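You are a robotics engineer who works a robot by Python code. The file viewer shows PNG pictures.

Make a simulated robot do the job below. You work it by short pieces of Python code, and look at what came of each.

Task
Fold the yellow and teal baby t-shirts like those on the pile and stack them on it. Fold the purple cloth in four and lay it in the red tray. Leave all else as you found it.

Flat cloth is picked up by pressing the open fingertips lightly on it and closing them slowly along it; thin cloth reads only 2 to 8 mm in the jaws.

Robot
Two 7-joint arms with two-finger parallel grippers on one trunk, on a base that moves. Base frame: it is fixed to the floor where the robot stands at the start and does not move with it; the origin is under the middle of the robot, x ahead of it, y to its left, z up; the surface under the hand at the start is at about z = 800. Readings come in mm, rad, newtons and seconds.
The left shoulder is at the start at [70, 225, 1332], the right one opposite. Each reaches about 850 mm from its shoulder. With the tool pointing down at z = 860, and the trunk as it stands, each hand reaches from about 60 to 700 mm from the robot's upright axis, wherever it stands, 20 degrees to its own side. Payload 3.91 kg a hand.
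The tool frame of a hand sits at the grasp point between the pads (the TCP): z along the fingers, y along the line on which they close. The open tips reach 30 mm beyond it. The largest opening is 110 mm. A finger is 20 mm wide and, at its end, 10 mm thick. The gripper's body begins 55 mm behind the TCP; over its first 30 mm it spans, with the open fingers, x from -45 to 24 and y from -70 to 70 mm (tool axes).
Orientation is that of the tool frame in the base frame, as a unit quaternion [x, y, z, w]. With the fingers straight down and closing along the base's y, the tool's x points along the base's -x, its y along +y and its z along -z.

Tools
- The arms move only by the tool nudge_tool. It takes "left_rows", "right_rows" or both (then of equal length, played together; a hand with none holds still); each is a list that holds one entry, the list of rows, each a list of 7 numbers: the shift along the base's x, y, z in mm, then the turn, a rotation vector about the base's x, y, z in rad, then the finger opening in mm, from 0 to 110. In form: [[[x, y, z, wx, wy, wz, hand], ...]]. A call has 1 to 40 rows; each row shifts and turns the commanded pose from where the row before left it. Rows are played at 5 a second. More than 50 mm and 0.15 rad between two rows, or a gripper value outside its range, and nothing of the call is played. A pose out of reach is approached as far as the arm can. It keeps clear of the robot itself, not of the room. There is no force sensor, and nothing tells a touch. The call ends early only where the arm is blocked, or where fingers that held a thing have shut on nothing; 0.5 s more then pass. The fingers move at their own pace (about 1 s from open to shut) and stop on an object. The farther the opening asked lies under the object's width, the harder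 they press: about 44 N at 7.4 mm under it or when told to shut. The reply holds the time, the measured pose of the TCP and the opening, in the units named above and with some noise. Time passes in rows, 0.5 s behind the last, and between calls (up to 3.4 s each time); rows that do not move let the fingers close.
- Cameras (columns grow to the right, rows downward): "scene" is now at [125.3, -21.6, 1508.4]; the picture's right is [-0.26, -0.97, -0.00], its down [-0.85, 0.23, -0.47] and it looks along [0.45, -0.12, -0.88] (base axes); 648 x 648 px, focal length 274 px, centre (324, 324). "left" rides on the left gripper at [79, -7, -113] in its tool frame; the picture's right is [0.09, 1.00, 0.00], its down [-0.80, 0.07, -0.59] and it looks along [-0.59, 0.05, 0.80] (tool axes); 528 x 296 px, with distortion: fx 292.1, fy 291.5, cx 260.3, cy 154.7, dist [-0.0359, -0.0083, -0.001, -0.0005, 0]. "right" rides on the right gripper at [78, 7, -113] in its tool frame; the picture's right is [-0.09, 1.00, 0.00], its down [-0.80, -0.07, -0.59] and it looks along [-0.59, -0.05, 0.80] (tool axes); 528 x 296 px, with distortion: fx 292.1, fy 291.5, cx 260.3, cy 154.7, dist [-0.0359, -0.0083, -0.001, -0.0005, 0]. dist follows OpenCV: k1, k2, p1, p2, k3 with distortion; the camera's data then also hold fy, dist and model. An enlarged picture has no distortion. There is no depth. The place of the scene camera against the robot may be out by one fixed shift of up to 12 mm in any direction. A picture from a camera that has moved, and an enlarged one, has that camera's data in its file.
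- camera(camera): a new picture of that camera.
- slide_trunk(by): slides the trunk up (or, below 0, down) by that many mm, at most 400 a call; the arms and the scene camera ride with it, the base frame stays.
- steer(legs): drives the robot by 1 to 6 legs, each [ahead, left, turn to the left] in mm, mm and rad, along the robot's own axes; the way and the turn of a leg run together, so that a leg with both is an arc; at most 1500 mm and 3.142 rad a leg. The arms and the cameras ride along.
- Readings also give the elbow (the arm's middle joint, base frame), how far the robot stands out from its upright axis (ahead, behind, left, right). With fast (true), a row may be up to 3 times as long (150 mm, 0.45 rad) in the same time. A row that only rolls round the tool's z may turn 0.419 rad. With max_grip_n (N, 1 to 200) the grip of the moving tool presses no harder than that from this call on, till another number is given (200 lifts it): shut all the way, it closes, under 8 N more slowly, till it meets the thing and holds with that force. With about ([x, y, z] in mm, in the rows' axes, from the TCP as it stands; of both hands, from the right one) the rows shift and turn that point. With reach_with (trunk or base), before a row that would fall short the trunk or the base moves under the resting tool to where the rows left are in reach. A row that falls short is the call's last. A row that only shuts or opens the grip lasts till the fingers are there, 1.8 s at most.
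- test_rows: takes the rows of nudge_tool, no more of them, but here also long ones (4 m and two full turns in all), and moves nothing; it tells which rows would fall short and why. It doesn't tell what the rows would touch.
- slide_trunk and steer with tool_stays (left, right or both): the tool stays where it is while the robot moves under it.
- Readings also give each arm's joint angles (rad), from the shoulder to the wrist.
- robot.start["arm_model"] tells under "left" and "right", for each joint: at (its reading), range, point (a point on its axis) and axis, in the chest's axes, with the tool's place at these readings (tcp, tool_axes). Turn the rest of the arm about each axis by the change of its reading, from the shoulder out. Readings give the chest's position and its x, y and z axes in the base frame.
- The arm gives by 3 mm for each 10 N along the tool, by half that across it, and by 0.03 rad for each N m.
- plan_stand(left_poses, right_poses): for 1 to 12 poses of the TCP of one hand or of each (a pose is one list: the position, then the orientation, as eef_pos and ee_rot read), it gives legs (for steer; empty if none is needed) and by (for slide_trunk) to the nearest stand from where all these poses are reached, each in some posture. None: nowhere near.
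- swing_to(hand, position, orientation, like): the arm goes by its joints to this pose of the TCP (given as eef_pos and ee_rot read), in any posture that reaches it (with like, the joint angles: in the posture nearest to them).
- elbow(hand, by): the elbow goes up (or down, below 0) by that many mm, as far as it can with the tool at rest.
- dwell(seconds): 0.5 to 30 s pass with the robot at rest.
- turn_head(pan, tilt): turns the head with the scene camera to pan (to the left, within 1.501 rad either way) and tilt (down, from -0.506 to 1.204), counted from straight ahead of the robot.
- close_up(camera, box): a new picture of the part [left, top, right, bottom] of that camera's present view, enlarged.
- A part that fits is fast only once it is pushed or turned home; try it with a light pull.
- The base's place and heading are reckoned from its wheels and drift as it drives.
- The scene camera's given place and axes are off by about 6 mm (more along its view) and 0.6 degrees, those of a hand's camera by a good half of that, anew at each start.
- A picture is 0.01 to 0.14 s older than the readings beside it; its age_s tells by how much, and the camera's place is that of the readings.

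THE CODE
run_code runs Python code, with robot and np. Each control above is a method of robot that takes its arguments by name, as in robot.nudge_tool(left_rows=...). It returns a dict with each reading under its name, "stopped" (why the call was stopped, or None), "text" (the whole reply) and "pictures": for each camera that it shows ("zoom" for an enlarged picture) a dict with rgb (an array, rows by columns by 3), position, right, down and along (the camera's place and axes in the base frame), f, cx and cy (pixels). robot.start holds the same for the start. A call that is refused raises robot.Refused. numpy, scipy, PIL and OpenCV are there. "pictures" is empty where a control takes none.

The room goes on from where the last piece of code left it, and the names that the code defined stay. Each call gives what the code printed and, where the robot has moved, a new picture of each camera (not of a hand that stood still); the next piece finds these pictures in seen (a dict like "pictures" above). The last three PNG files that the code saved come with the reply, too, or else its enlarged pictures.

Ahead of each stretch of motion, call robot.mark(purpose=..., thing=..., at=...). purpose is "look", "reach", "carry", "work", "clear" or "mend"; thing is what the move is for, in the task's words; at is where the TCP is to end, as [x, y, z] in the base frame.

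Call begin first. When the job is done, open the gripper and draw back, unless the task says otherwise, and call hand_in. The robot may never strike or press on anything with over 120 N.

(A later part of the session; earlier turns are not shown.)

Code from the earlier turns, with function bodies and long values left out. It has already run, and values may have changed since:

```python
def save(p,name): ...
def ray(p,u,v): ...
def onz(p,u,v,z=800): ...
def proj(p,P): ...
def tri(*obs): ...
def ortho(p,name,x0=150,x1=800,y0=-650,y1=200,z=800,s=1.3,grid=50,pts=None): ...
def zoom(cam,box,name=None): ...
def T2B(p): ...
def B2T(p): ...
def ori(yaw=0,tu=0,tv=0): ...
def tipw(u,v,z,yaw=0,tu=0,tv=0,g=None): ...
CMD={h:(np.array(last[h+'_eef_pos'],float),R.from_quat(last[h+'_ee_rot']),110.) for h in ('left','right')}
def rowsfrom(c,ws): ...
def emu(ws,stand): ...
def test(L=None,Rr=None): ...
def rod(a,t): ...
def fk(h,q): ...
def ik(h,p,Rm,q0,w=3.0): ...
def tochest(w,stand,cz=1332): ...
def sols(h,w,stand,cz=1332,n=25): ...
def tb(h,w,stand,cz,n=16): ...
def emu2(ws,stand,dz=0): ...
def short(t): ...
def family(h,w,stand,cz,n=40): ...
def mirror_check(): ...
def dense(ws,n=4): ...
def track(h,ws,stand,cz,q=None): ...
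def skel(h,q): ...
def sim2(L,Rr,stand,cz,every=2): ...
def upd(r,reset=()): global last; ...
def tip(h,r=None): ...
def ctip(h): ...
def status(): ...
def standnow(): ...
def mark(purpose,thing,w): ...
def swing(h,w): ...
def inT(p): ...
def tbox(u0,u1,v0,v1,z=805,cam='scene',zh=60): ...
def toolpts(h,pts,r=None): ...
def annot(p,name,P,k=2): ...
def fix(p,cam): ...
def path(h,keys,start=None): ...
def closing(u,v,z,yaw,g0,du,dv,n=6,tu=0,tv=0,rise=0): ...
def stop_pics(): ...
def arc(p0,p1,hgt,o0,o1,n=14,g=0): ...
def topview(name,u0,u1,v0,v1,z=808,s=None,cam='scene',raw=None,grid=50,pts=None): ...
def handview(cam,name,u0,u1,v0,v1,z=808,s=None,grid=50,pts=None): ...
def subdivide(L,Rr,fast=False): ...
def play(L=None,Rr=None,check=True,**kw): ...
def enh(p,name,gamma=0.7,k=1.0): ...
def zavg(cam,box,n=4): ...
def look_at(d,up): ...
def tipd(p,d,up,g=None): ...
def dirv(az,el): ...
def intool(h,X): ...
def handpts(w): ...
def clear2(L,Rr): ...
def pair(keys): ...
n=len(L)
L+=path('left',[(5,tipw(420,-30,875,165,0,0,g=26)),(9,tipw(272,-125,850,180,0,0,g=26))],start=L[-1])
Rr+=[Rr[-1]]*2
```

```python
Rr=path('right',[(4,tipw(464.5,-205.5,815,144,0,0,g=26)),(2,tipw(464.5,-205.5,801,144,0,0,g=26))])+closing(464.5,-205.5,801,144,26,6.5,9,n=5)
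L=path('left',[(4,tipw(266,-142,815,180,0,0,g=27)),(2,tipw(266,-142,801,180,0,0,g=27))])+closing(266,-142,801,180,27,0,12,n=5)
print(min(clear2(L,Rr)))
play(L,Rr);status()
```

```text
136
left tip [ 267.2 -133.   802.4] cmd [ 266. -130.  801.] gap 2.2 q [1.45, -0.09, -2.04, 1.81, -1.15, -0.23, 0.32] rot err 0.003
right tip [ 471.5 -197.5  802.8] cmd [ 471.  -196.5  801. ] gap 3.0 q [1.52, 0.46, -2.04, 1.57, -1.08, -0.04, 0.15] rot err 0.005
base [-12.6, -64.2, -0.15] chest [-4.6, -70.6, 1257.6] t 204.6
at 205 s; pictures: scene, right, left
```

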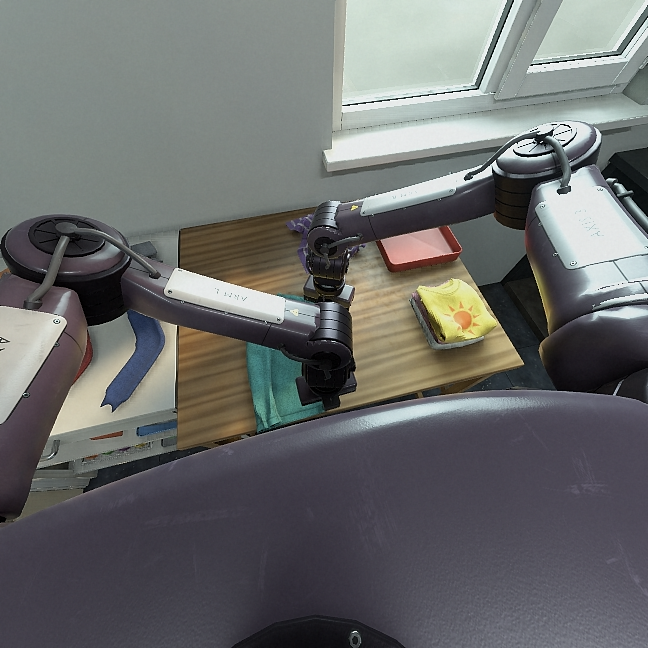

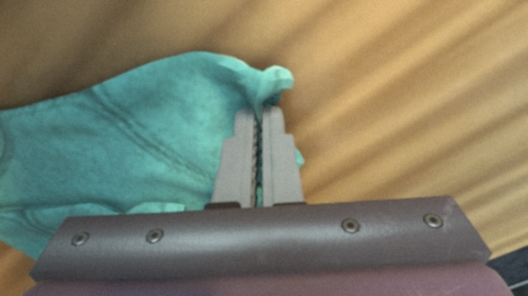

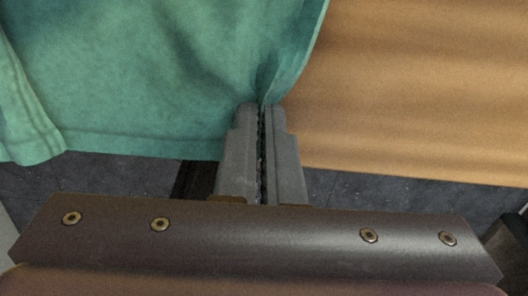

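```python
Rr=arc((471,-197,803),(478,-48,819),62,(144,0,0),(214,3,-12),n=15)
L=arc((266,-131,803),(267,-90,815),22,(180,0,0),(180,0,-24),n=15)
print(min(clear2(L,Rr)))
mark('work','teal baby t-shirt',Rr[-1])
play(L,Rr);status()
topview('a.png',220,660,-280,140,z=808)
```

```text
116
left tip [268.2 -91.6 813.9] cmd [267. -90. 815.] gap 2.2 q [1.42, 0.49, -2.14, 2.15, -0.62, -0.43, -0.17] rot err 0.003
right tip [478.  -48.5 819.5] cmd [478. -48. 819.] gap 2.6 q [1.6, -0.21, -2.19, 1.18, -1.2, 0.16, -0.76] rot err 0.003
base [-12.6, -64.2, -0.15] chest [-3.1, -68.2, 1257.5] t 208.8
at 209 s; pictures: scene, right, left, a.png
```

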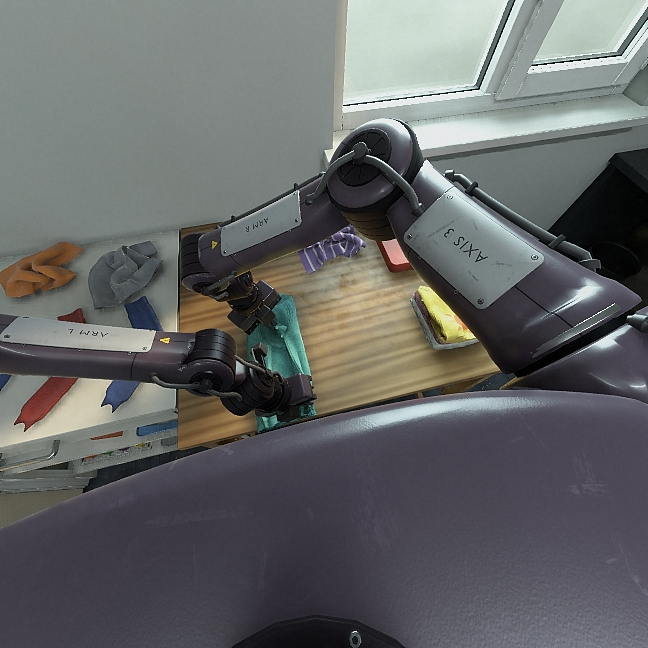

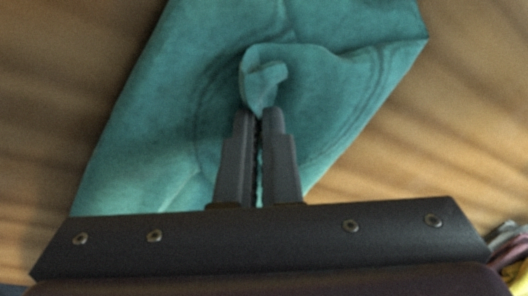

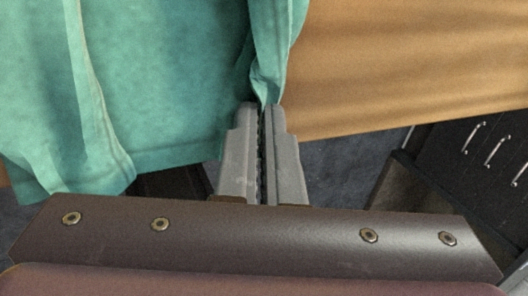

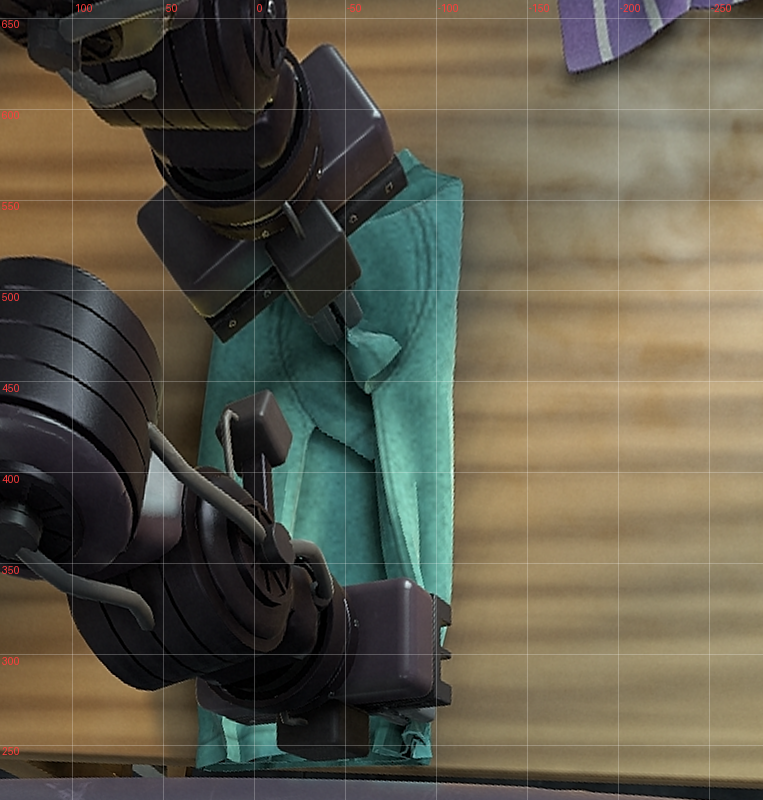

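```python
Rr=path('right',[(3,tipw(472,-39,819,214,3,-10,g=24)),(7,tipw(446,3,818,214,2,-2,g=24)),(3,tipw(452,0,875,208,0,0,g=28))])
L=path('left',[(3,tipw(266,-80,817,180,0,-14,g=24)),(7,tipw(262,-36,817,180,0,-4,g=24)),(3,tipw(258,-10,865,190,0,-8,g=28))])
n=len(L)
L+=path('left',[(4,tipw(255,50,875,225,0,-12,g=32)),(6,tipw(258,25,865,268,0,-15,g=32))],start=L[-1])
Rr+=path('right',[(6,tipw(440,-150,885,160,0,10,g=32)),(4,tipw(370,-160,885,125,0,15,g=32))],start=Rr[-1])
print(clear2(L,Rr))
mark('clear','teal baby t-shirt',L[n-1]);play(L[:n],Rr[:n])
mark('reach','teal baby t-shirt',L[-1]);play(L[n:],Rr[n:]);status()
topview('a.png',220,620,-200,140,z=810,raw='b.png')
```

```text
[118, 121, 123, 123, 120, 117, 114, 111, 109, 107, 105, 100, 100, 107, 141, 173, 197, 218, 227, 225, 222, 223, 217]
left tip [259.9  23.3 864.7] cmd [258.  25. 865.] gap 31.1 q [1.54, 0.88, -2.03, 2.44, -0.98, -0.35, 1.38] rot err 0.001
right tip [ 369.8 -161.1  885.6] cmd [ 370. -160.  885.] gap 30.3 q [1.52, 0.83, -1.81, 2.13, -1.11, -0.09, 0.64] rot err 0.005
base [-12.6, -64.2, -0.15] chest [-4.2, -69.0, 1248.8] t 216.7
at 217 s; pictures: scene, right, left, b.png, a.png
```

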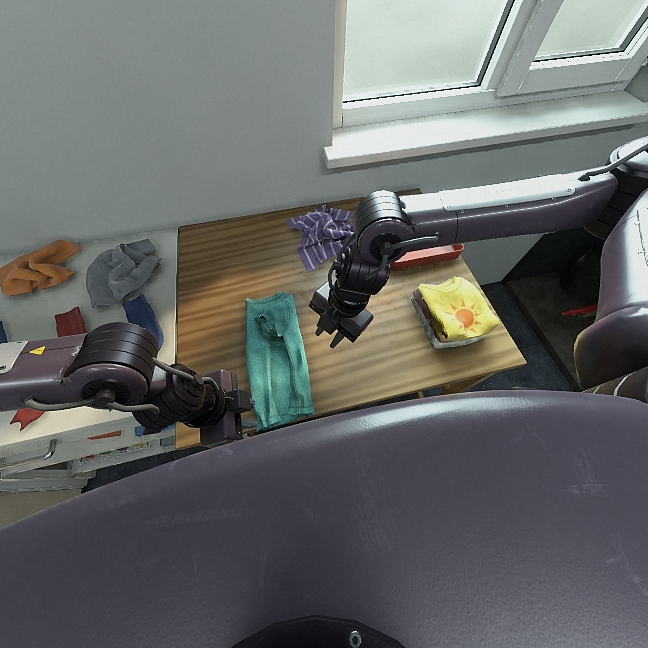

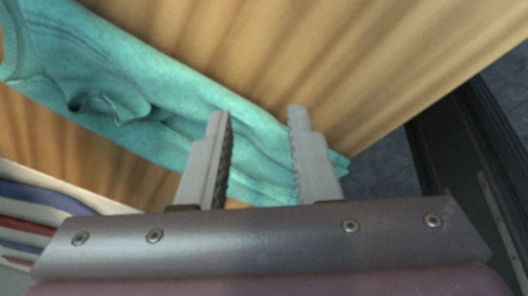

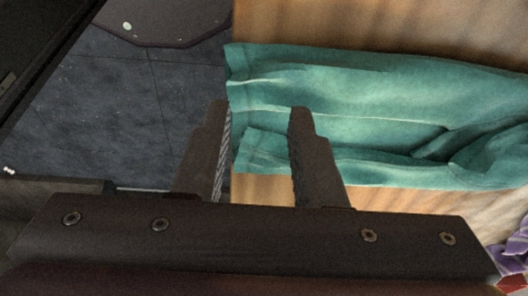

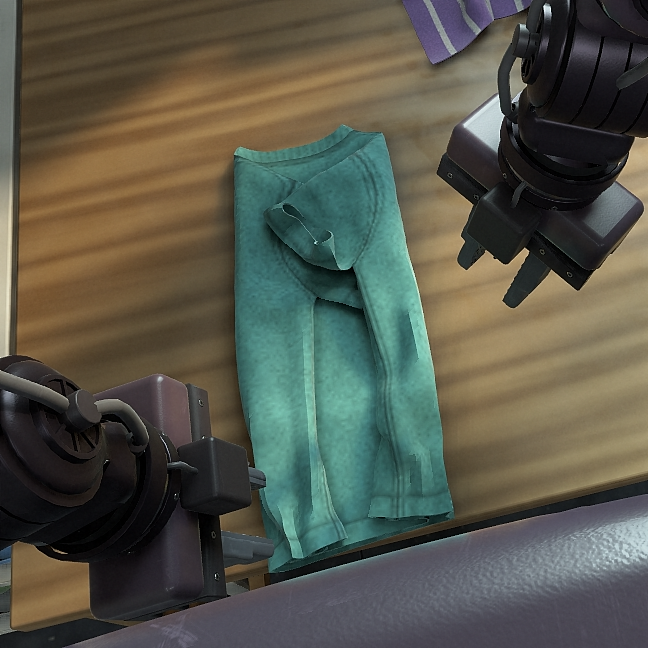

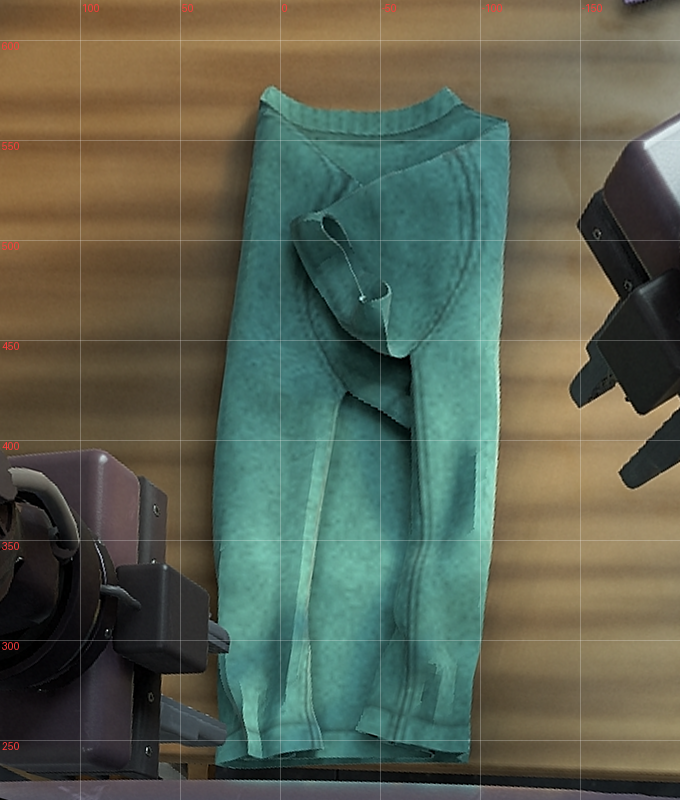

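```python
zs=zavg('scene',[245,295,305,355]);enh(zs,'a.png',0.8,1.2)
pr=zavg('right',[30,50,200,150]);enh(pr,'b.png',0.8,1.7)
```

```text
at 217 s; pictures: a.png, b.png
```

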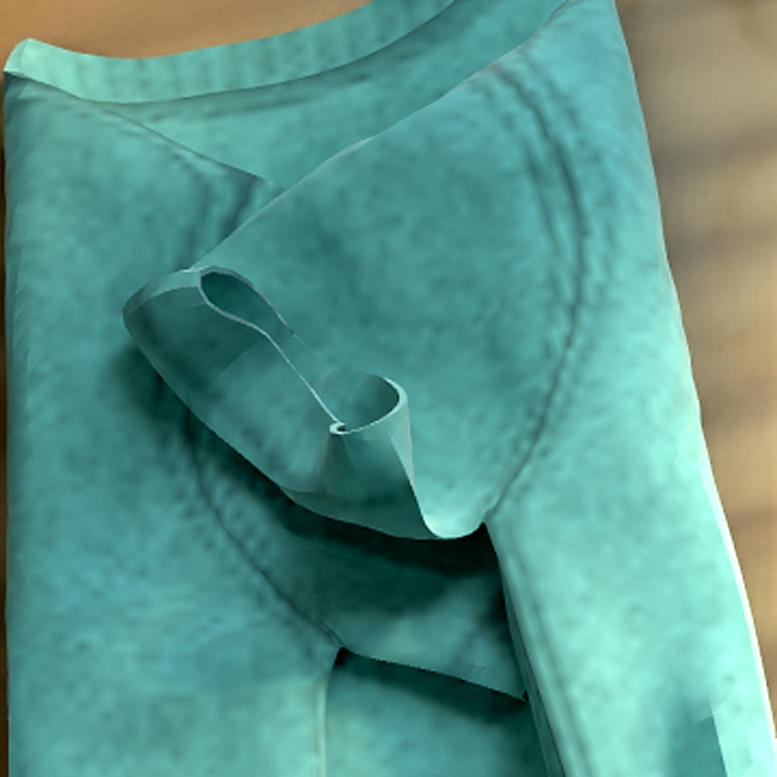

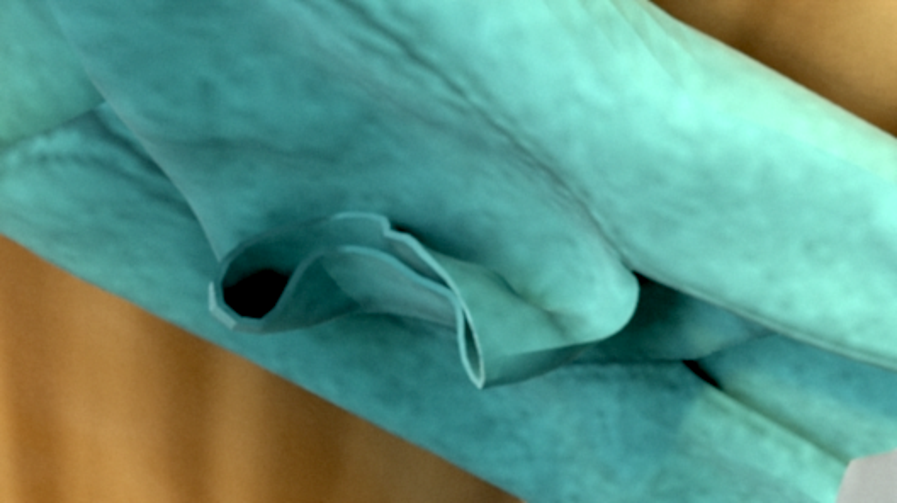

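```python
for n,a,b in [('cuff far',(203,272),(235,325)),('cuff near',(335,430),(482,385)),('armpit',(485,523),(633,272)),('sleeve cross',(288,187),(105,100)),('L armpit',(340,648),(685,362))]:
    print(n,tri((zs,a[0]/1.2,a[1]/1.2),(pr,b[0]/1.7,b[1]/1.7)))
```

```text
cuff far (array([494.7, -24.7, 836.8]), [0.7, 0.7])
cuff near (array([452. , -43.3, 841.5]), [0.8, 0.8])
armpit (array([436.7, -65.3, 821.8]), [0.1, 0.1])
sleeve cross (array([525.3, -41.8, 814.9]), [1.1, 1.1])
L armpit (array([424.2, -33.6, 809.2]), [0.6, 0.6])
at 217 s; pictures: none, as the robot has not moved
```

```python
Rr=path('right',[(5,tipw(480,-85,860,118,0,5,g=26)),(2,tipw(490,-68,828,118,0,0,g=26)),(5,tipw(468,-22,819,118,0,0,g=26)),(2,tipw(464,-16,812,118,0,0,g=26))])
Rr+=[Rr[-1]]*3
Rr+=path('right',[(3,tipw(460,-12,865,116,0,4,g=28)),(5,tipw(360,-130,880,100,0,15,g=32))],start=Rr[-1])
print(clear2([CMD['left']]*len(Rr),Rr))
mark('work','teal baby t-shirt',tipw(464,-16,812,118))
play(None,Rr);status()
topview('a.png',220,620,-200,140,z=810,raw='b.png')
```

```text
[218, 221, 221, 217, 210, 205, 200, 192, 181, 171, 162, 156, 153, 151, 151, 151, 151, 147, 142, 140, 140, 151, 174, 182, 186]
left tip [259.8  23.1 864.6] cmd [258.  25. 865.] gap 31.1 q [1.54, 0.88, -2.03, 2.44, -0.98, -0.35, 1.38] rot err 0.001
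right tip [ 359.7 -130.5  881.1] cmd [ 360. -130.  880.] gap 30.3 q [1.48, 0.73, -1.77, 2.13, -1.12, -0.14, 1.15] rot err 0.006
base [-12.6, -64.2, -0.15] chest [-4.3, -69.0, 1248.4] t 222.2
at 222 s; pictures: scene, right, b.png, a.png
```

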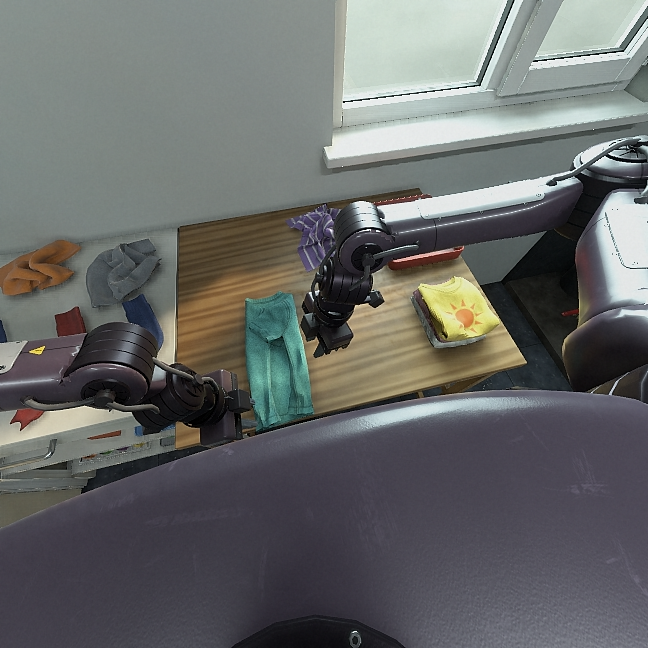

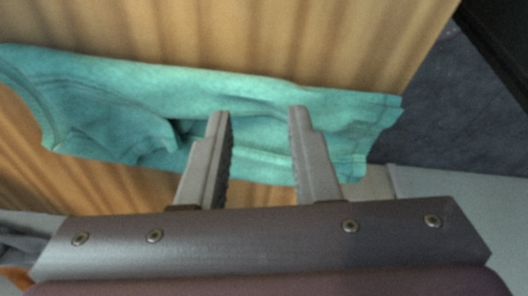

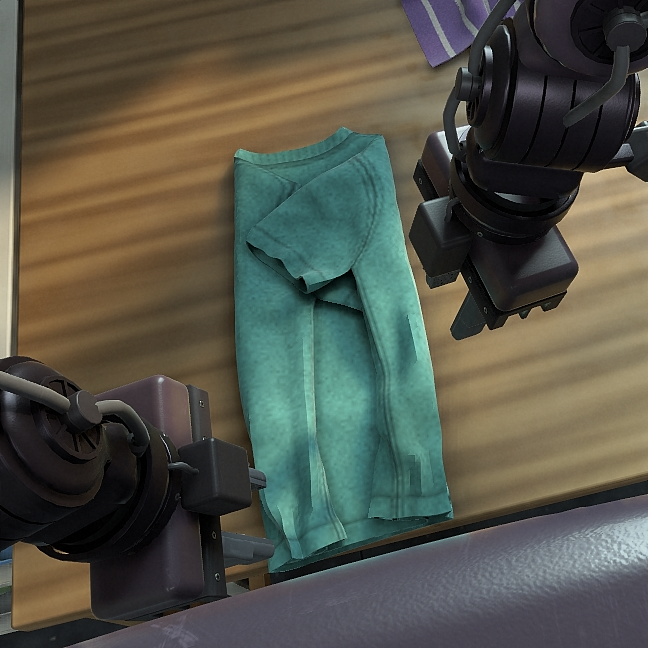

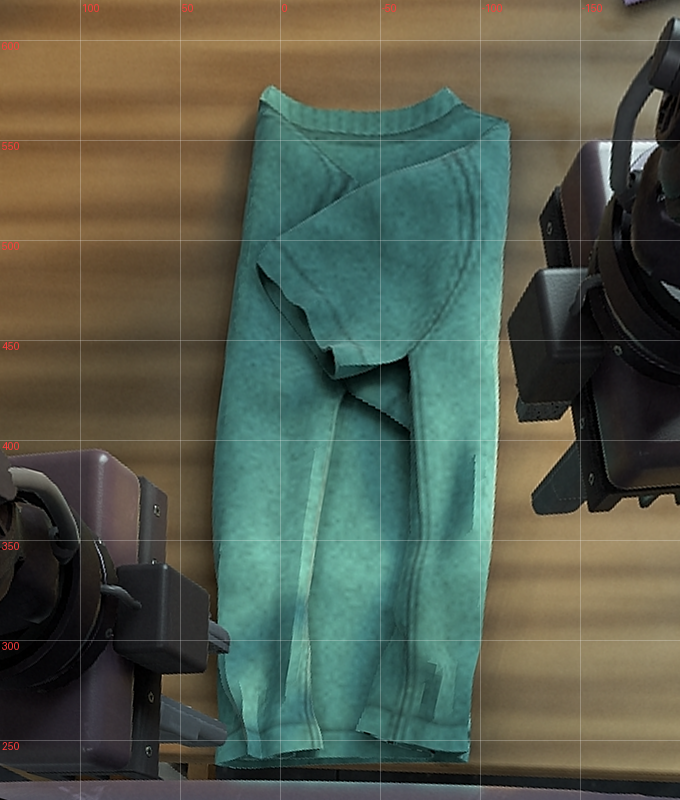

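```python
yl,yr=269,89
L=path('left',[(7,tipw(257,8,828,yl,0,-15,g=30)),(3,tipw(257,8,803.5,yl,0,-15,g=30))])
Rr=path('right',[(7,tipw(257,-72,828,yr,0,15,g=30)),(3,tipw(257,-72,803.5,yr,0,15,g=30))])
print(clear2(L,Rr))
mark('reach','teal baby t-shirt',L[-1])
play(L,Rr);status()
```

```text
[180, 163, 140, 117, 97, 84, 80, 80, 80, 80]
left tip [258.3   6.1 806.2] cmd [257.    8.  803.5] gap 30.0 q [1.37, 0.78, -2.08, 2.28, -0.84, -0.47, 1.27] rot err 0.005
right tip [256.4 -72.5 806.2] cmd [257.  -72.  803.5] gap 30.3 q [1.25, 0.5, -1.91, 2.16, -1.0, -0.51, 1.49] rot err 0.009
base [-12.6, -64.2, -0.15] chest [-5.1, -68.5, 1249.2] t 224.8
at 225 s; pictures: scene, right, left
```

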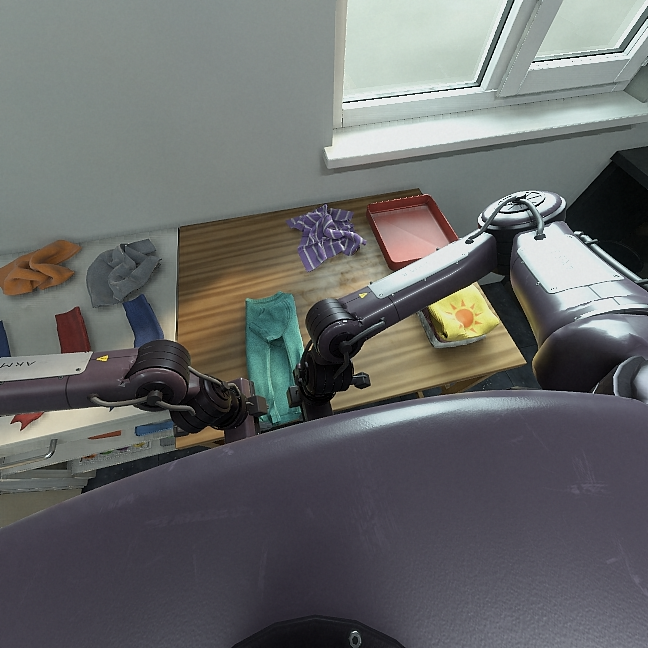

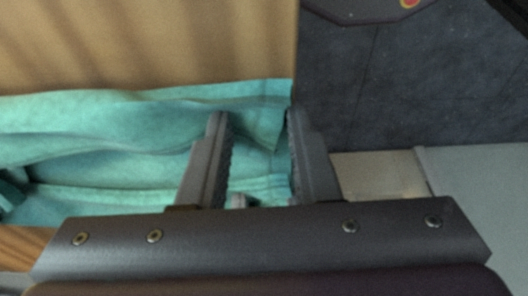

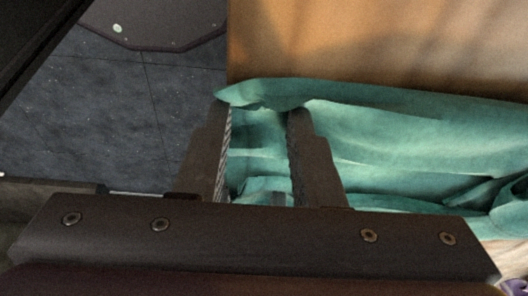

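```python
play(closing(257,8,804,yl,30,12,0,n=6,tv=-15),closing(257,-72,804,yr,30,12,0,n=6,tv=15));status()
```

```text
left tip [269.2   6.  806. ] cmd [269.   8. 804.] gap 3.0 q [1.38, 0.78, -2.07, 2.26, -0.84, -0.44, 1.25] rot err 0.008
right tip [267.7 -72.2 806.2] cmd [269. -72. 804.] gap 3.0 q [1.25, 0.51, -1.9, 2.13, -1.01, -0.48, 1.48] rot err 0.005
base [-12.7, -64.2, -0.15] chest [-5.7, -68.4, 1249.0] t 226.5
at 227 s; pictures: scene, right, left
```

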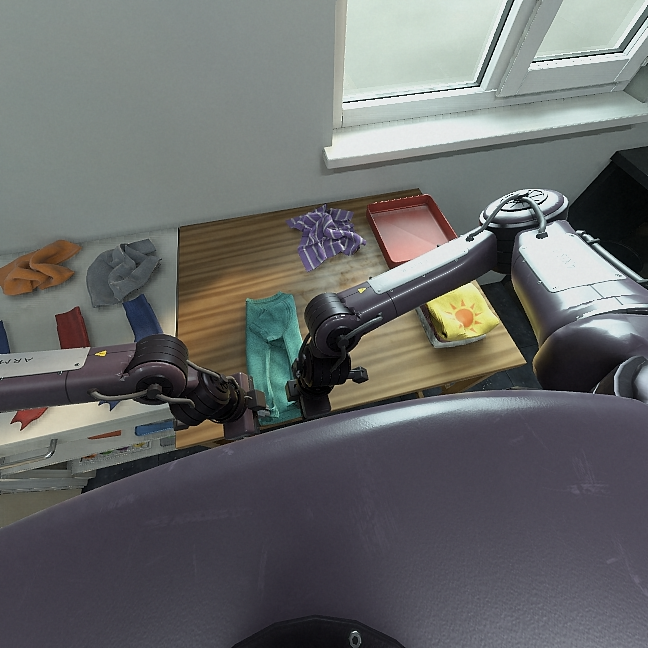

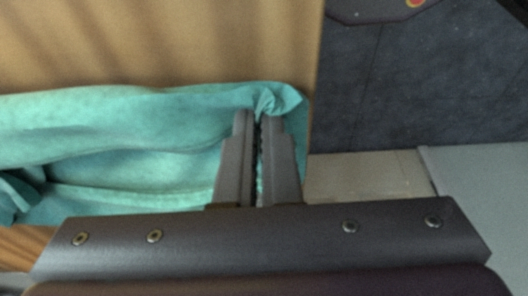

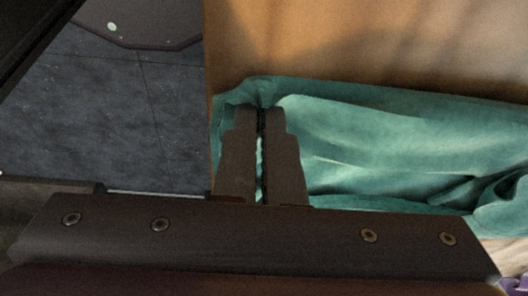

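```python
L=arc((269,8,806),(529,-4,832),88,(yl,0,-15),(266,-14,-15),n=18)
Rr=arc((268,-72,806),(525,-92,832),88,(yr,0,15),(86,-14,15),n=18)
mark('work','teal baby t-shirt',L[-1])
play(L,Rr);status()
topview('a.png',330,640,-200,110,z=818,raw='b.png')
```

```text
left tip [531.5  -5.7 831. ] cmd [529.  -4. 832.] gap 2.6 q [1.51, 0.27, -2.01, 1.06, -1.09, 0.52, 0.8] rot err 0.006
right tip [525.4 -93.  832.9] cmd [525. -92. 832.] gap 3.0 q [1.43, 0.18, -1.85, 0.98, -1.21, 0.41, 0.9] rot err 0.002
base [-12.6, -64.2, -0.15] chest [-1.7, -69.2, 1254.7] t 231.2
at 231 s; pictures: scene, right, left, b.png, a.png
```

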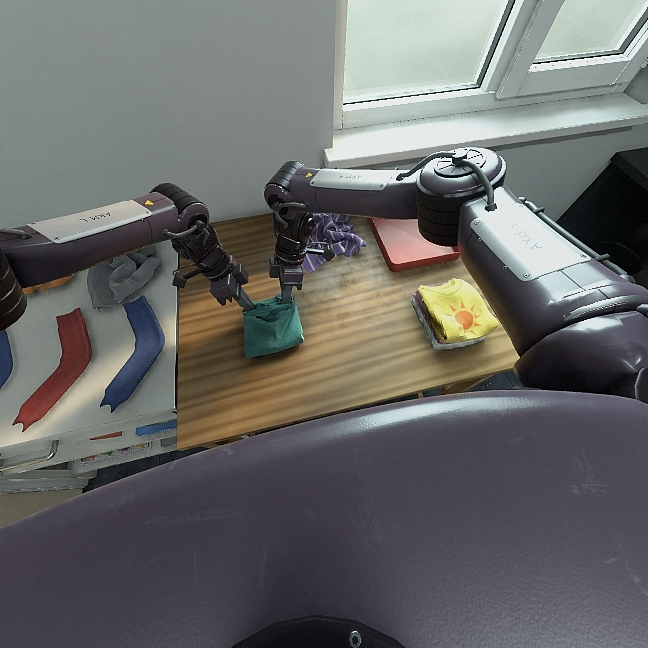

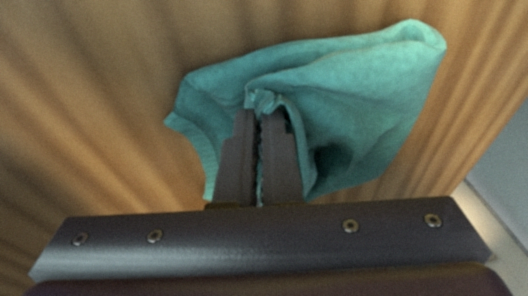

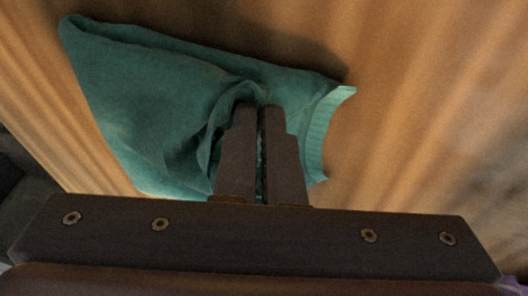

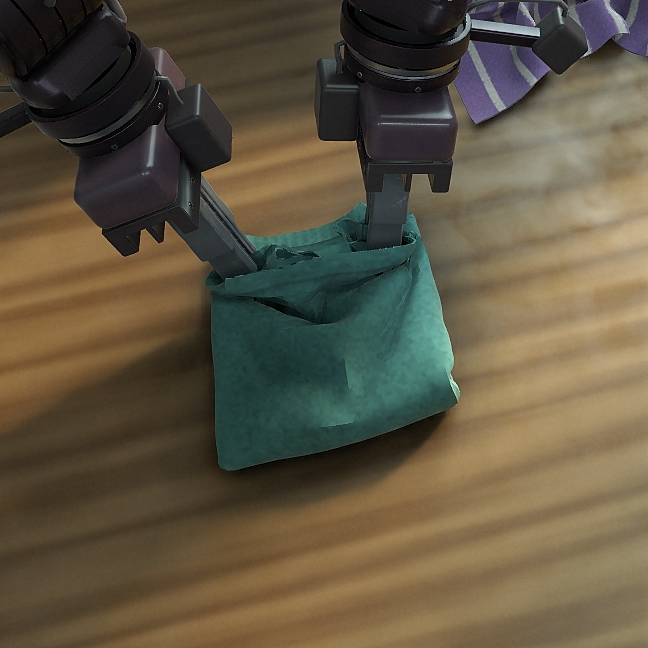

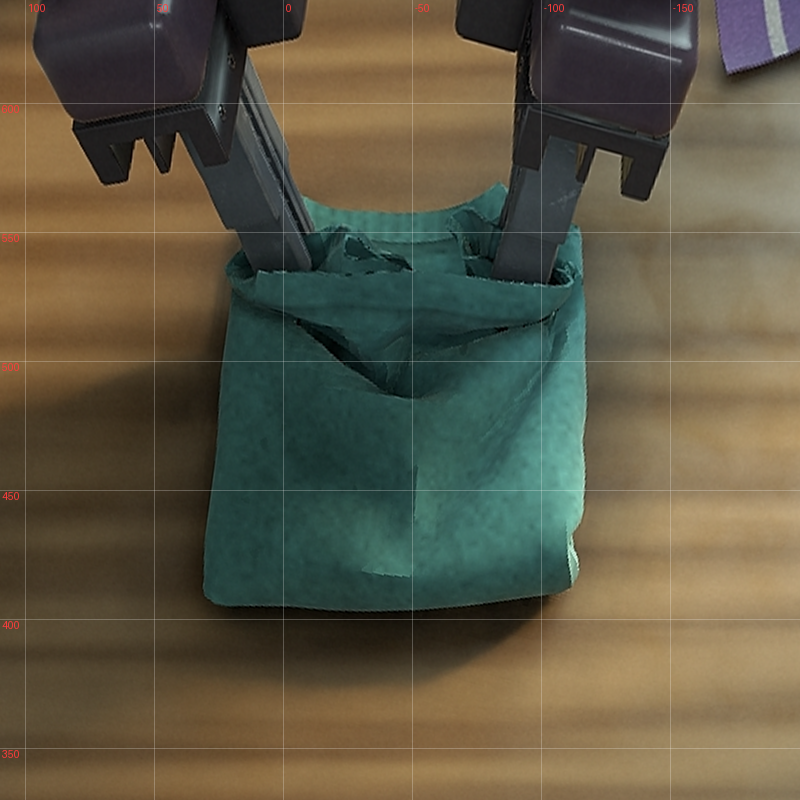

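```python
mark('clear','teal baby t-shirt',tipw(540,-5,880,266,0,-12))
L=path('left',[(2,tipw(528,-4,827,266,-14,-15,g=0)),(3,tipw(536,-4,826,266,-10,-15,g=24)),(6,tipw(580,-7,822,266,0,-15,g=24)),(3,tipw(575,5,875,266,0,-12,g=20))])
Rr=path('right',[(2,tipw(524,-92,827,86,-14,15,g=0)),(3,tipw(532,-92,826,86,-10,15,g=24)),(6,tipw(576,-95,822,86,0,15,g=24)),(3,tipw(570,-120,880,86,3,15,g=34))])
play(L,Rr);status()
topview('a.png',330,640,-200,110,z=818)
zs=zavg('scene',[235,285,315,365]);enh(zs,'b.png',0.8,1.2)
pl=zavg('left',[40,10,320,180]);enh(pl,'c.png',0.7,1.6)
```

```text
left tip [577.4   3.2 874. ] cmd [575.   5. 875.] gap 20.7 q [1.6, 0.36, -1.94, 1.23, -1.06, 0.26, 0.87] rot err 0.006
right tip [ 569.6 -120.8  880.7] cmd [ 570. -120.  880.] gap 34.4 q [1.51, 0.41, -1.77, 1.3, -1.1, 0.12, 0.98] rot err 0.007
base [-12.6, -64.2, -0.15] chest [-1.8, -69.4, 1254.7] t 234.8
at 235 s; pictures: scene, right, left, a.png, b.png, c.png
```

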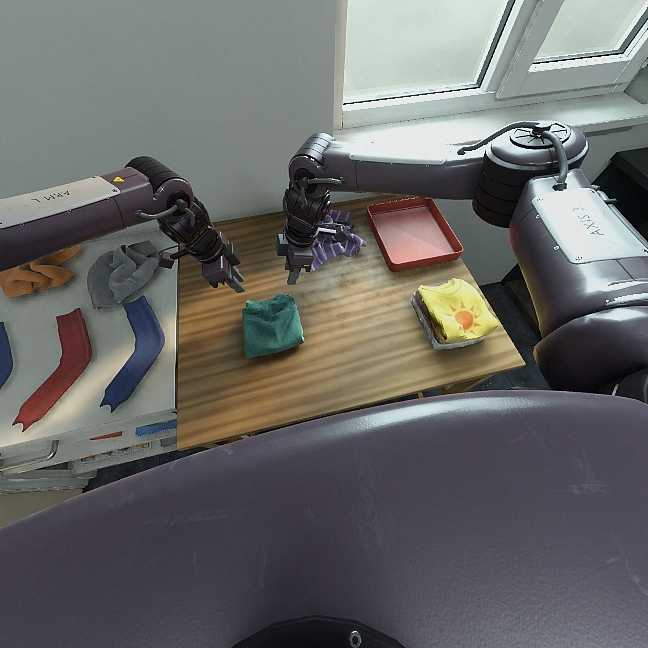

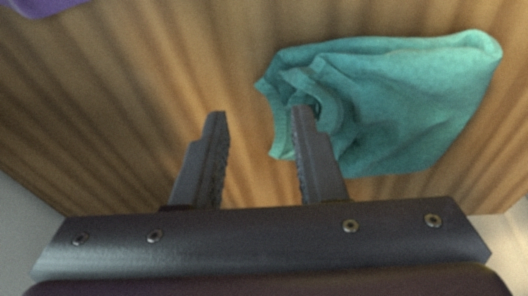

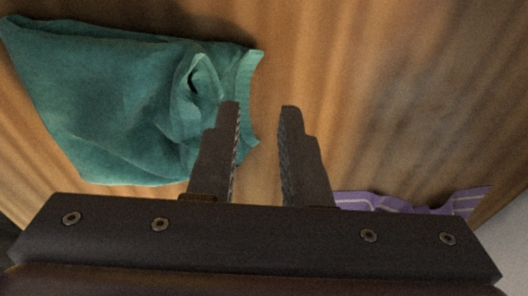

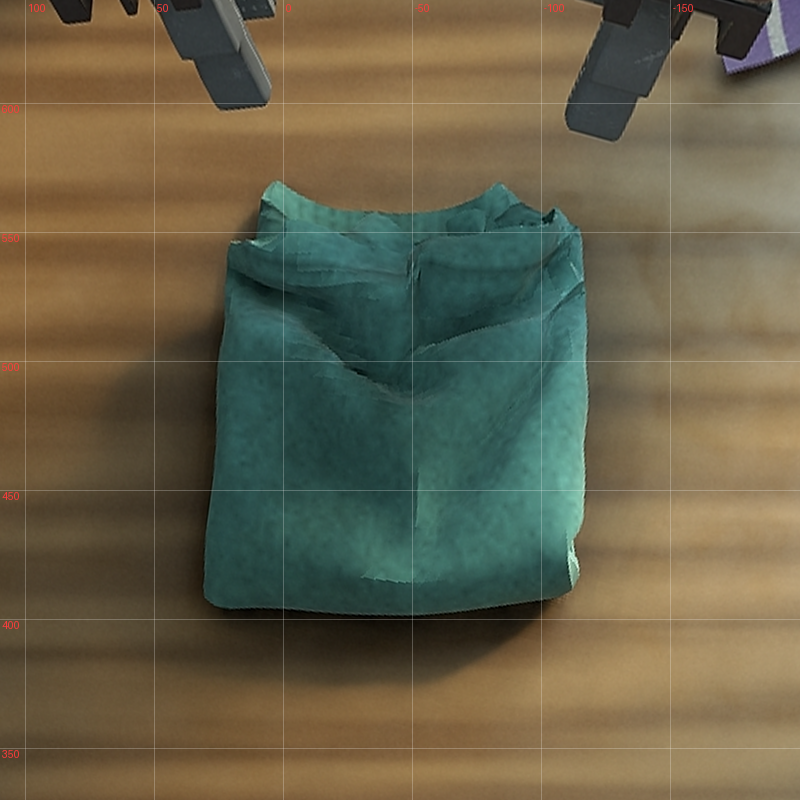

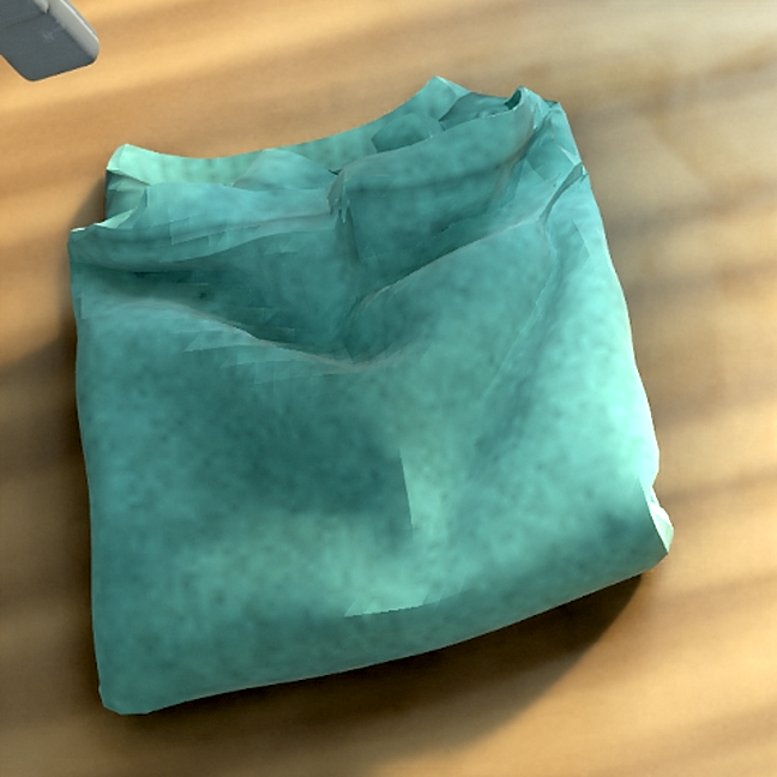

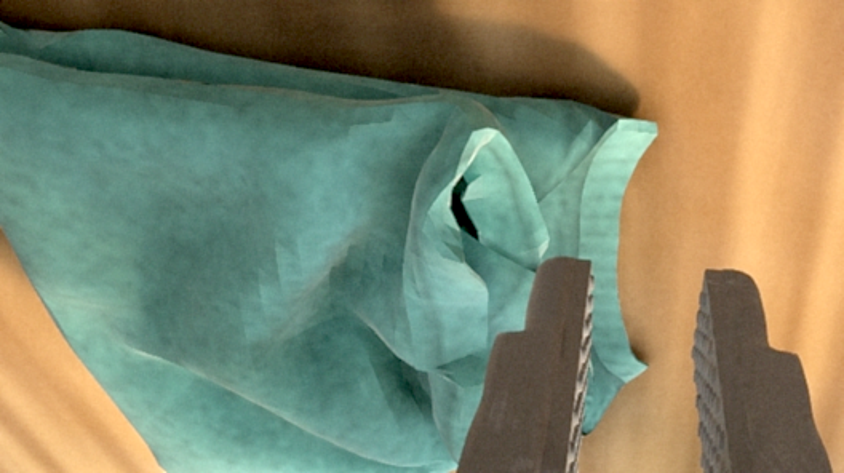

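```python
L=path('left',[(9,tipw(462,-42,862,190,0,-4,g=26)),(3,tipw(462,-46,827,185,0,0,g=26)),(8,tipw(566,-50,820,185,0,0,g=26)),(2,tipw(568,-50,815,185,0,0,g=26)),(1,tipw(568,-50,815,185,0,0,g=26)),(3,tipw(568,-35,865,187,0,-3,g=26)),(5,tipw(540,110,905,210,5,-5,g=30))])
Rr=path('right',[(6,tipw(460,-270,900,88,15,10,g=40)),(8,tipw(365,-250,885,88,30,10,g=46)),(9,tipw(362,-235,885,88,32,8,g=46)),(8,tipw(368,-65,862,88,36,0,g=46))])
print(clear2(L,Rr))
mark('work','teal baby t-shirt',tipw(568,-50,815,185))
play(L,Rr);status()
topview('a.png',330,640,-200,110,z=818)
handview('right','b.png',330,640,-200,110,z=815)
```

```text
[135, 159, 190, 219, 237, 234, 223, 212, 205, 200, 194, 190, 191, 195, 204, 215, 228, 241, 250, 254, 254, 253, 252, 251, 251, 249, 240, 237, 240, 246, 249]
left tip [542.4 107.2 904.8] cmd [540. 110. 905.] gap 28.5 q [1.8, 0.66, -2.06, 1.62, -1.08, 0.14, -0.07] rot err 0.008
right tip [368.5 -65.4 862.8] cmd [368. -65. 862.] gap 46.2 q [1.62, -0.13, -2.12, 2.06, -1.47, -0.72, 2.34] rot err 0.004
base [-12.6, -64.2, -0.15] chest [-3.0, -67.7, 1246.6] t 243.8
at 244 s; pictures: scene, right, left, a.png, b.png
```

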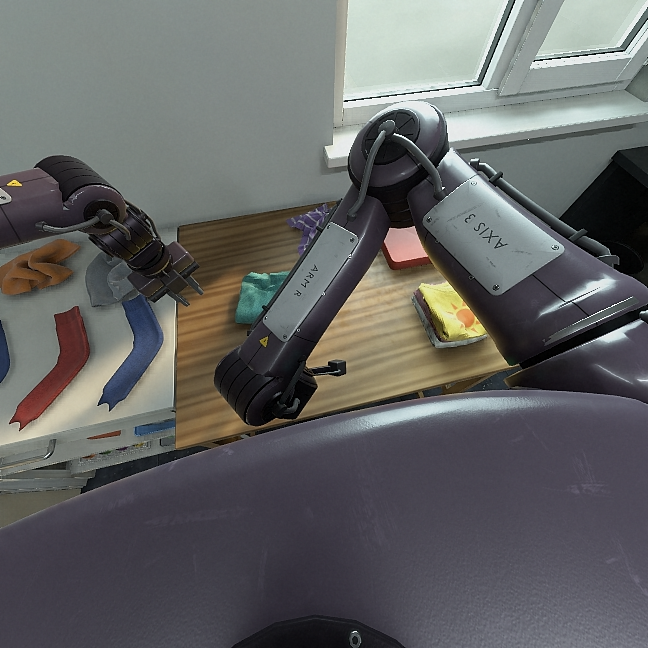

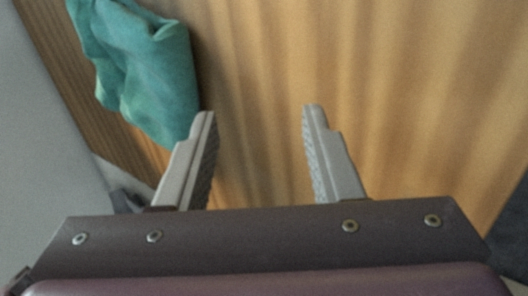

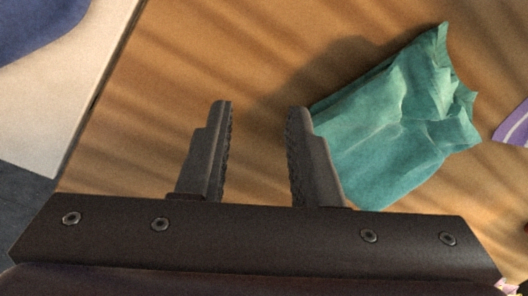

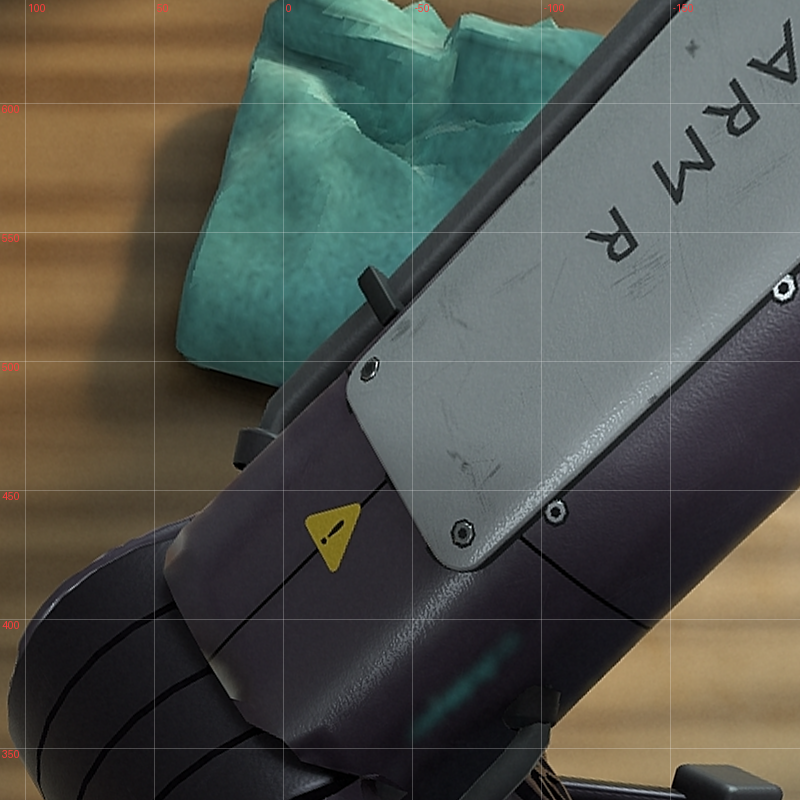

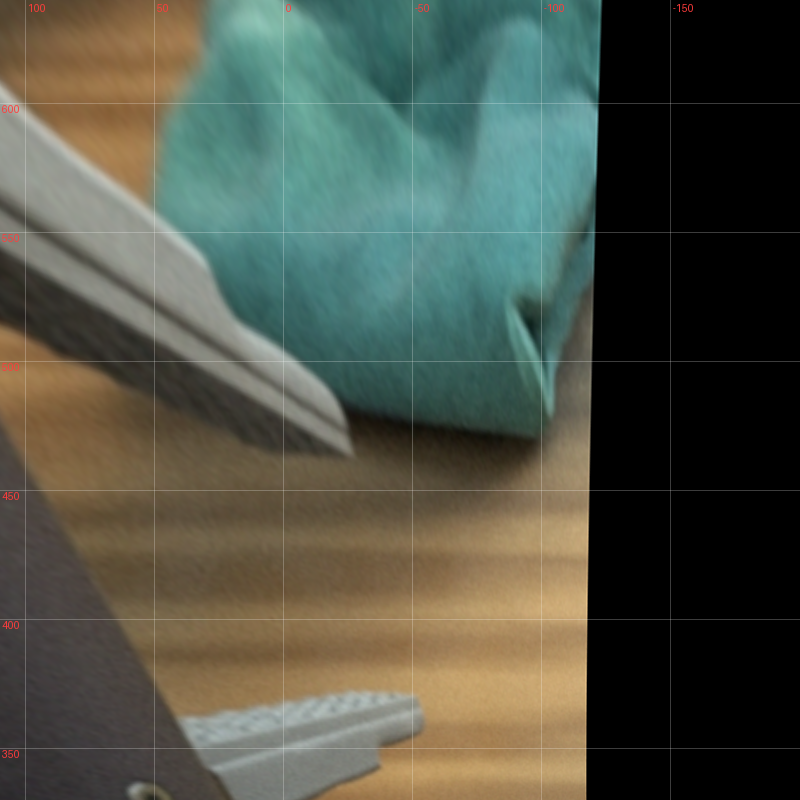

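```python
pl=zavg('left',[290,10,500,220]);enh(pl,'a.png',0.7,2.2)
pr=zavg('right',[40,0,260,160]);enh(pr,'b.png',0.7,1.8)
ortho(fix(robot.camera(camera='left')['pictures']['left'],'left'),'c.png',430,700,-180,90,815,2.6)
```

```text
at 244 s; pictures: a.png, b.png, c.png
```

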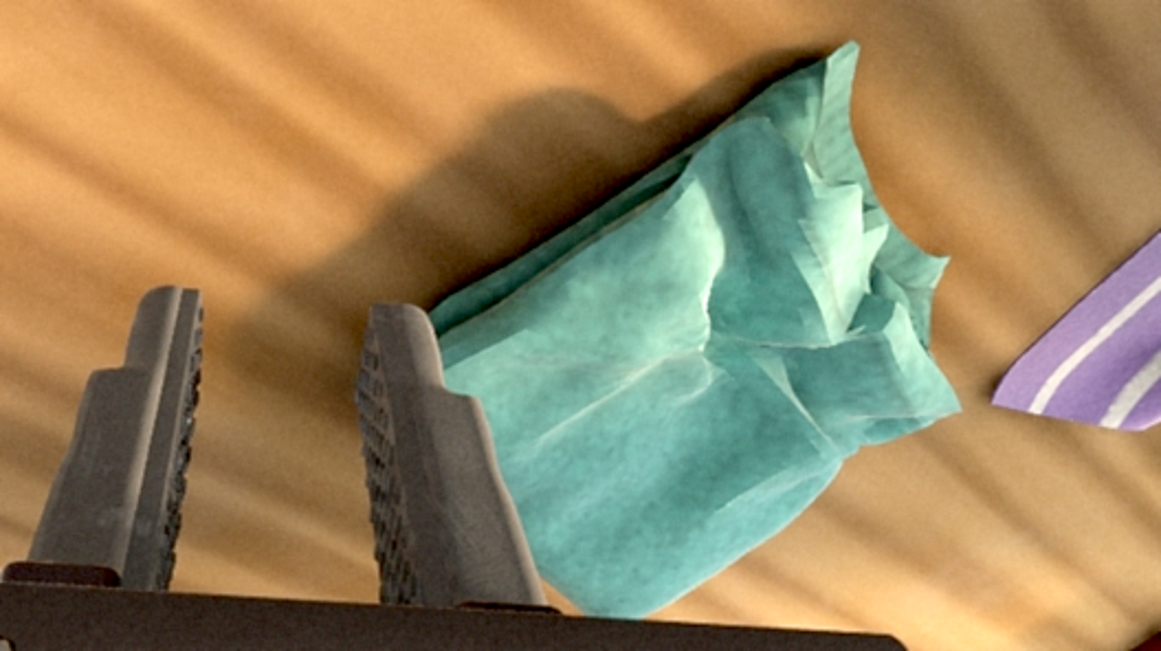

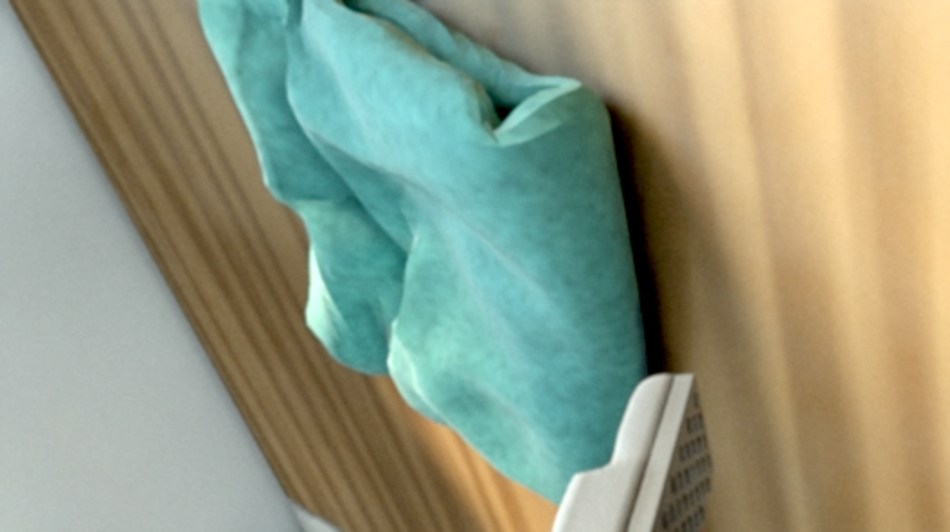

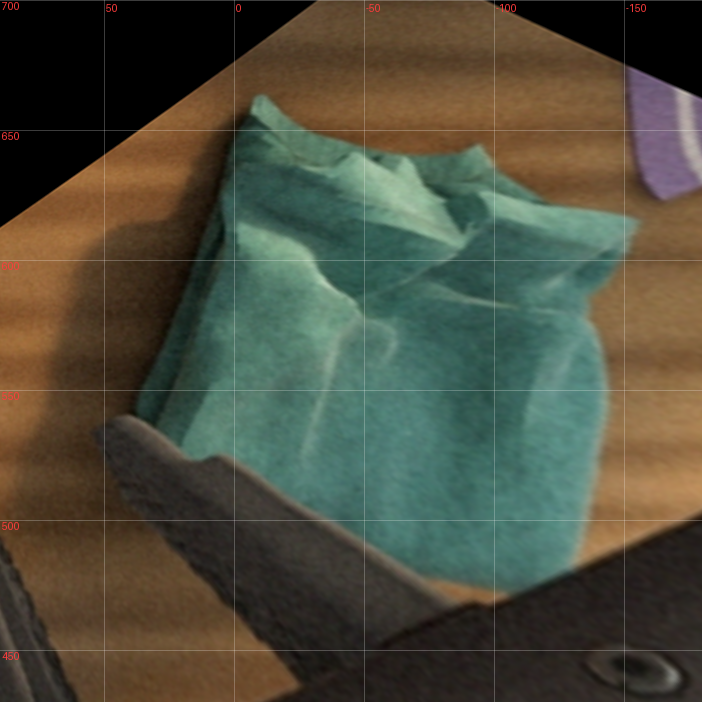

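```python
th=38;s_=np.sin(np.radians(th));yw=78.5;tu,tv=th*np.cos(np.radians(11.5)),-th*np.sin(np.radians(11.5))
Rr=path('right',[(6,tipw(487,-32,845,yw,tu,tv,g=52)),(4,tipw(506,-35.5,807.5+26*s_,yw,tu,tv,g=52))])
Rr+=[tipw(509,-36,807.3+max(g,8)/2*s_,yw,tu,tv,g=g) for g in [45,38,31,24,17,10,0,0,0]]
mark('reach','teal baby t-shirt',Rr[-1])
play(None,Rr);status()
```

```text
left tip [541.9 107.5 904.5] cmd [540. 110. 905.] gap 28.5 q [1.8, 0.66, -2.07, 1.62, -1.08, 0.14, -0.07] rot err 0.008
right tip [509.9 -36.9 811.6] cmd [509.  -36.  809.8] gap 5.2 q [1.5, -0.15, -2.16, 1.46, -1.18, -0.65, 1.88] rot err 0.005
base [-12.6, -64.2, -0.15] chest [-2.9, -67.7, 1247.4] t 248.8
at 249 s; pictures: scene, right
```

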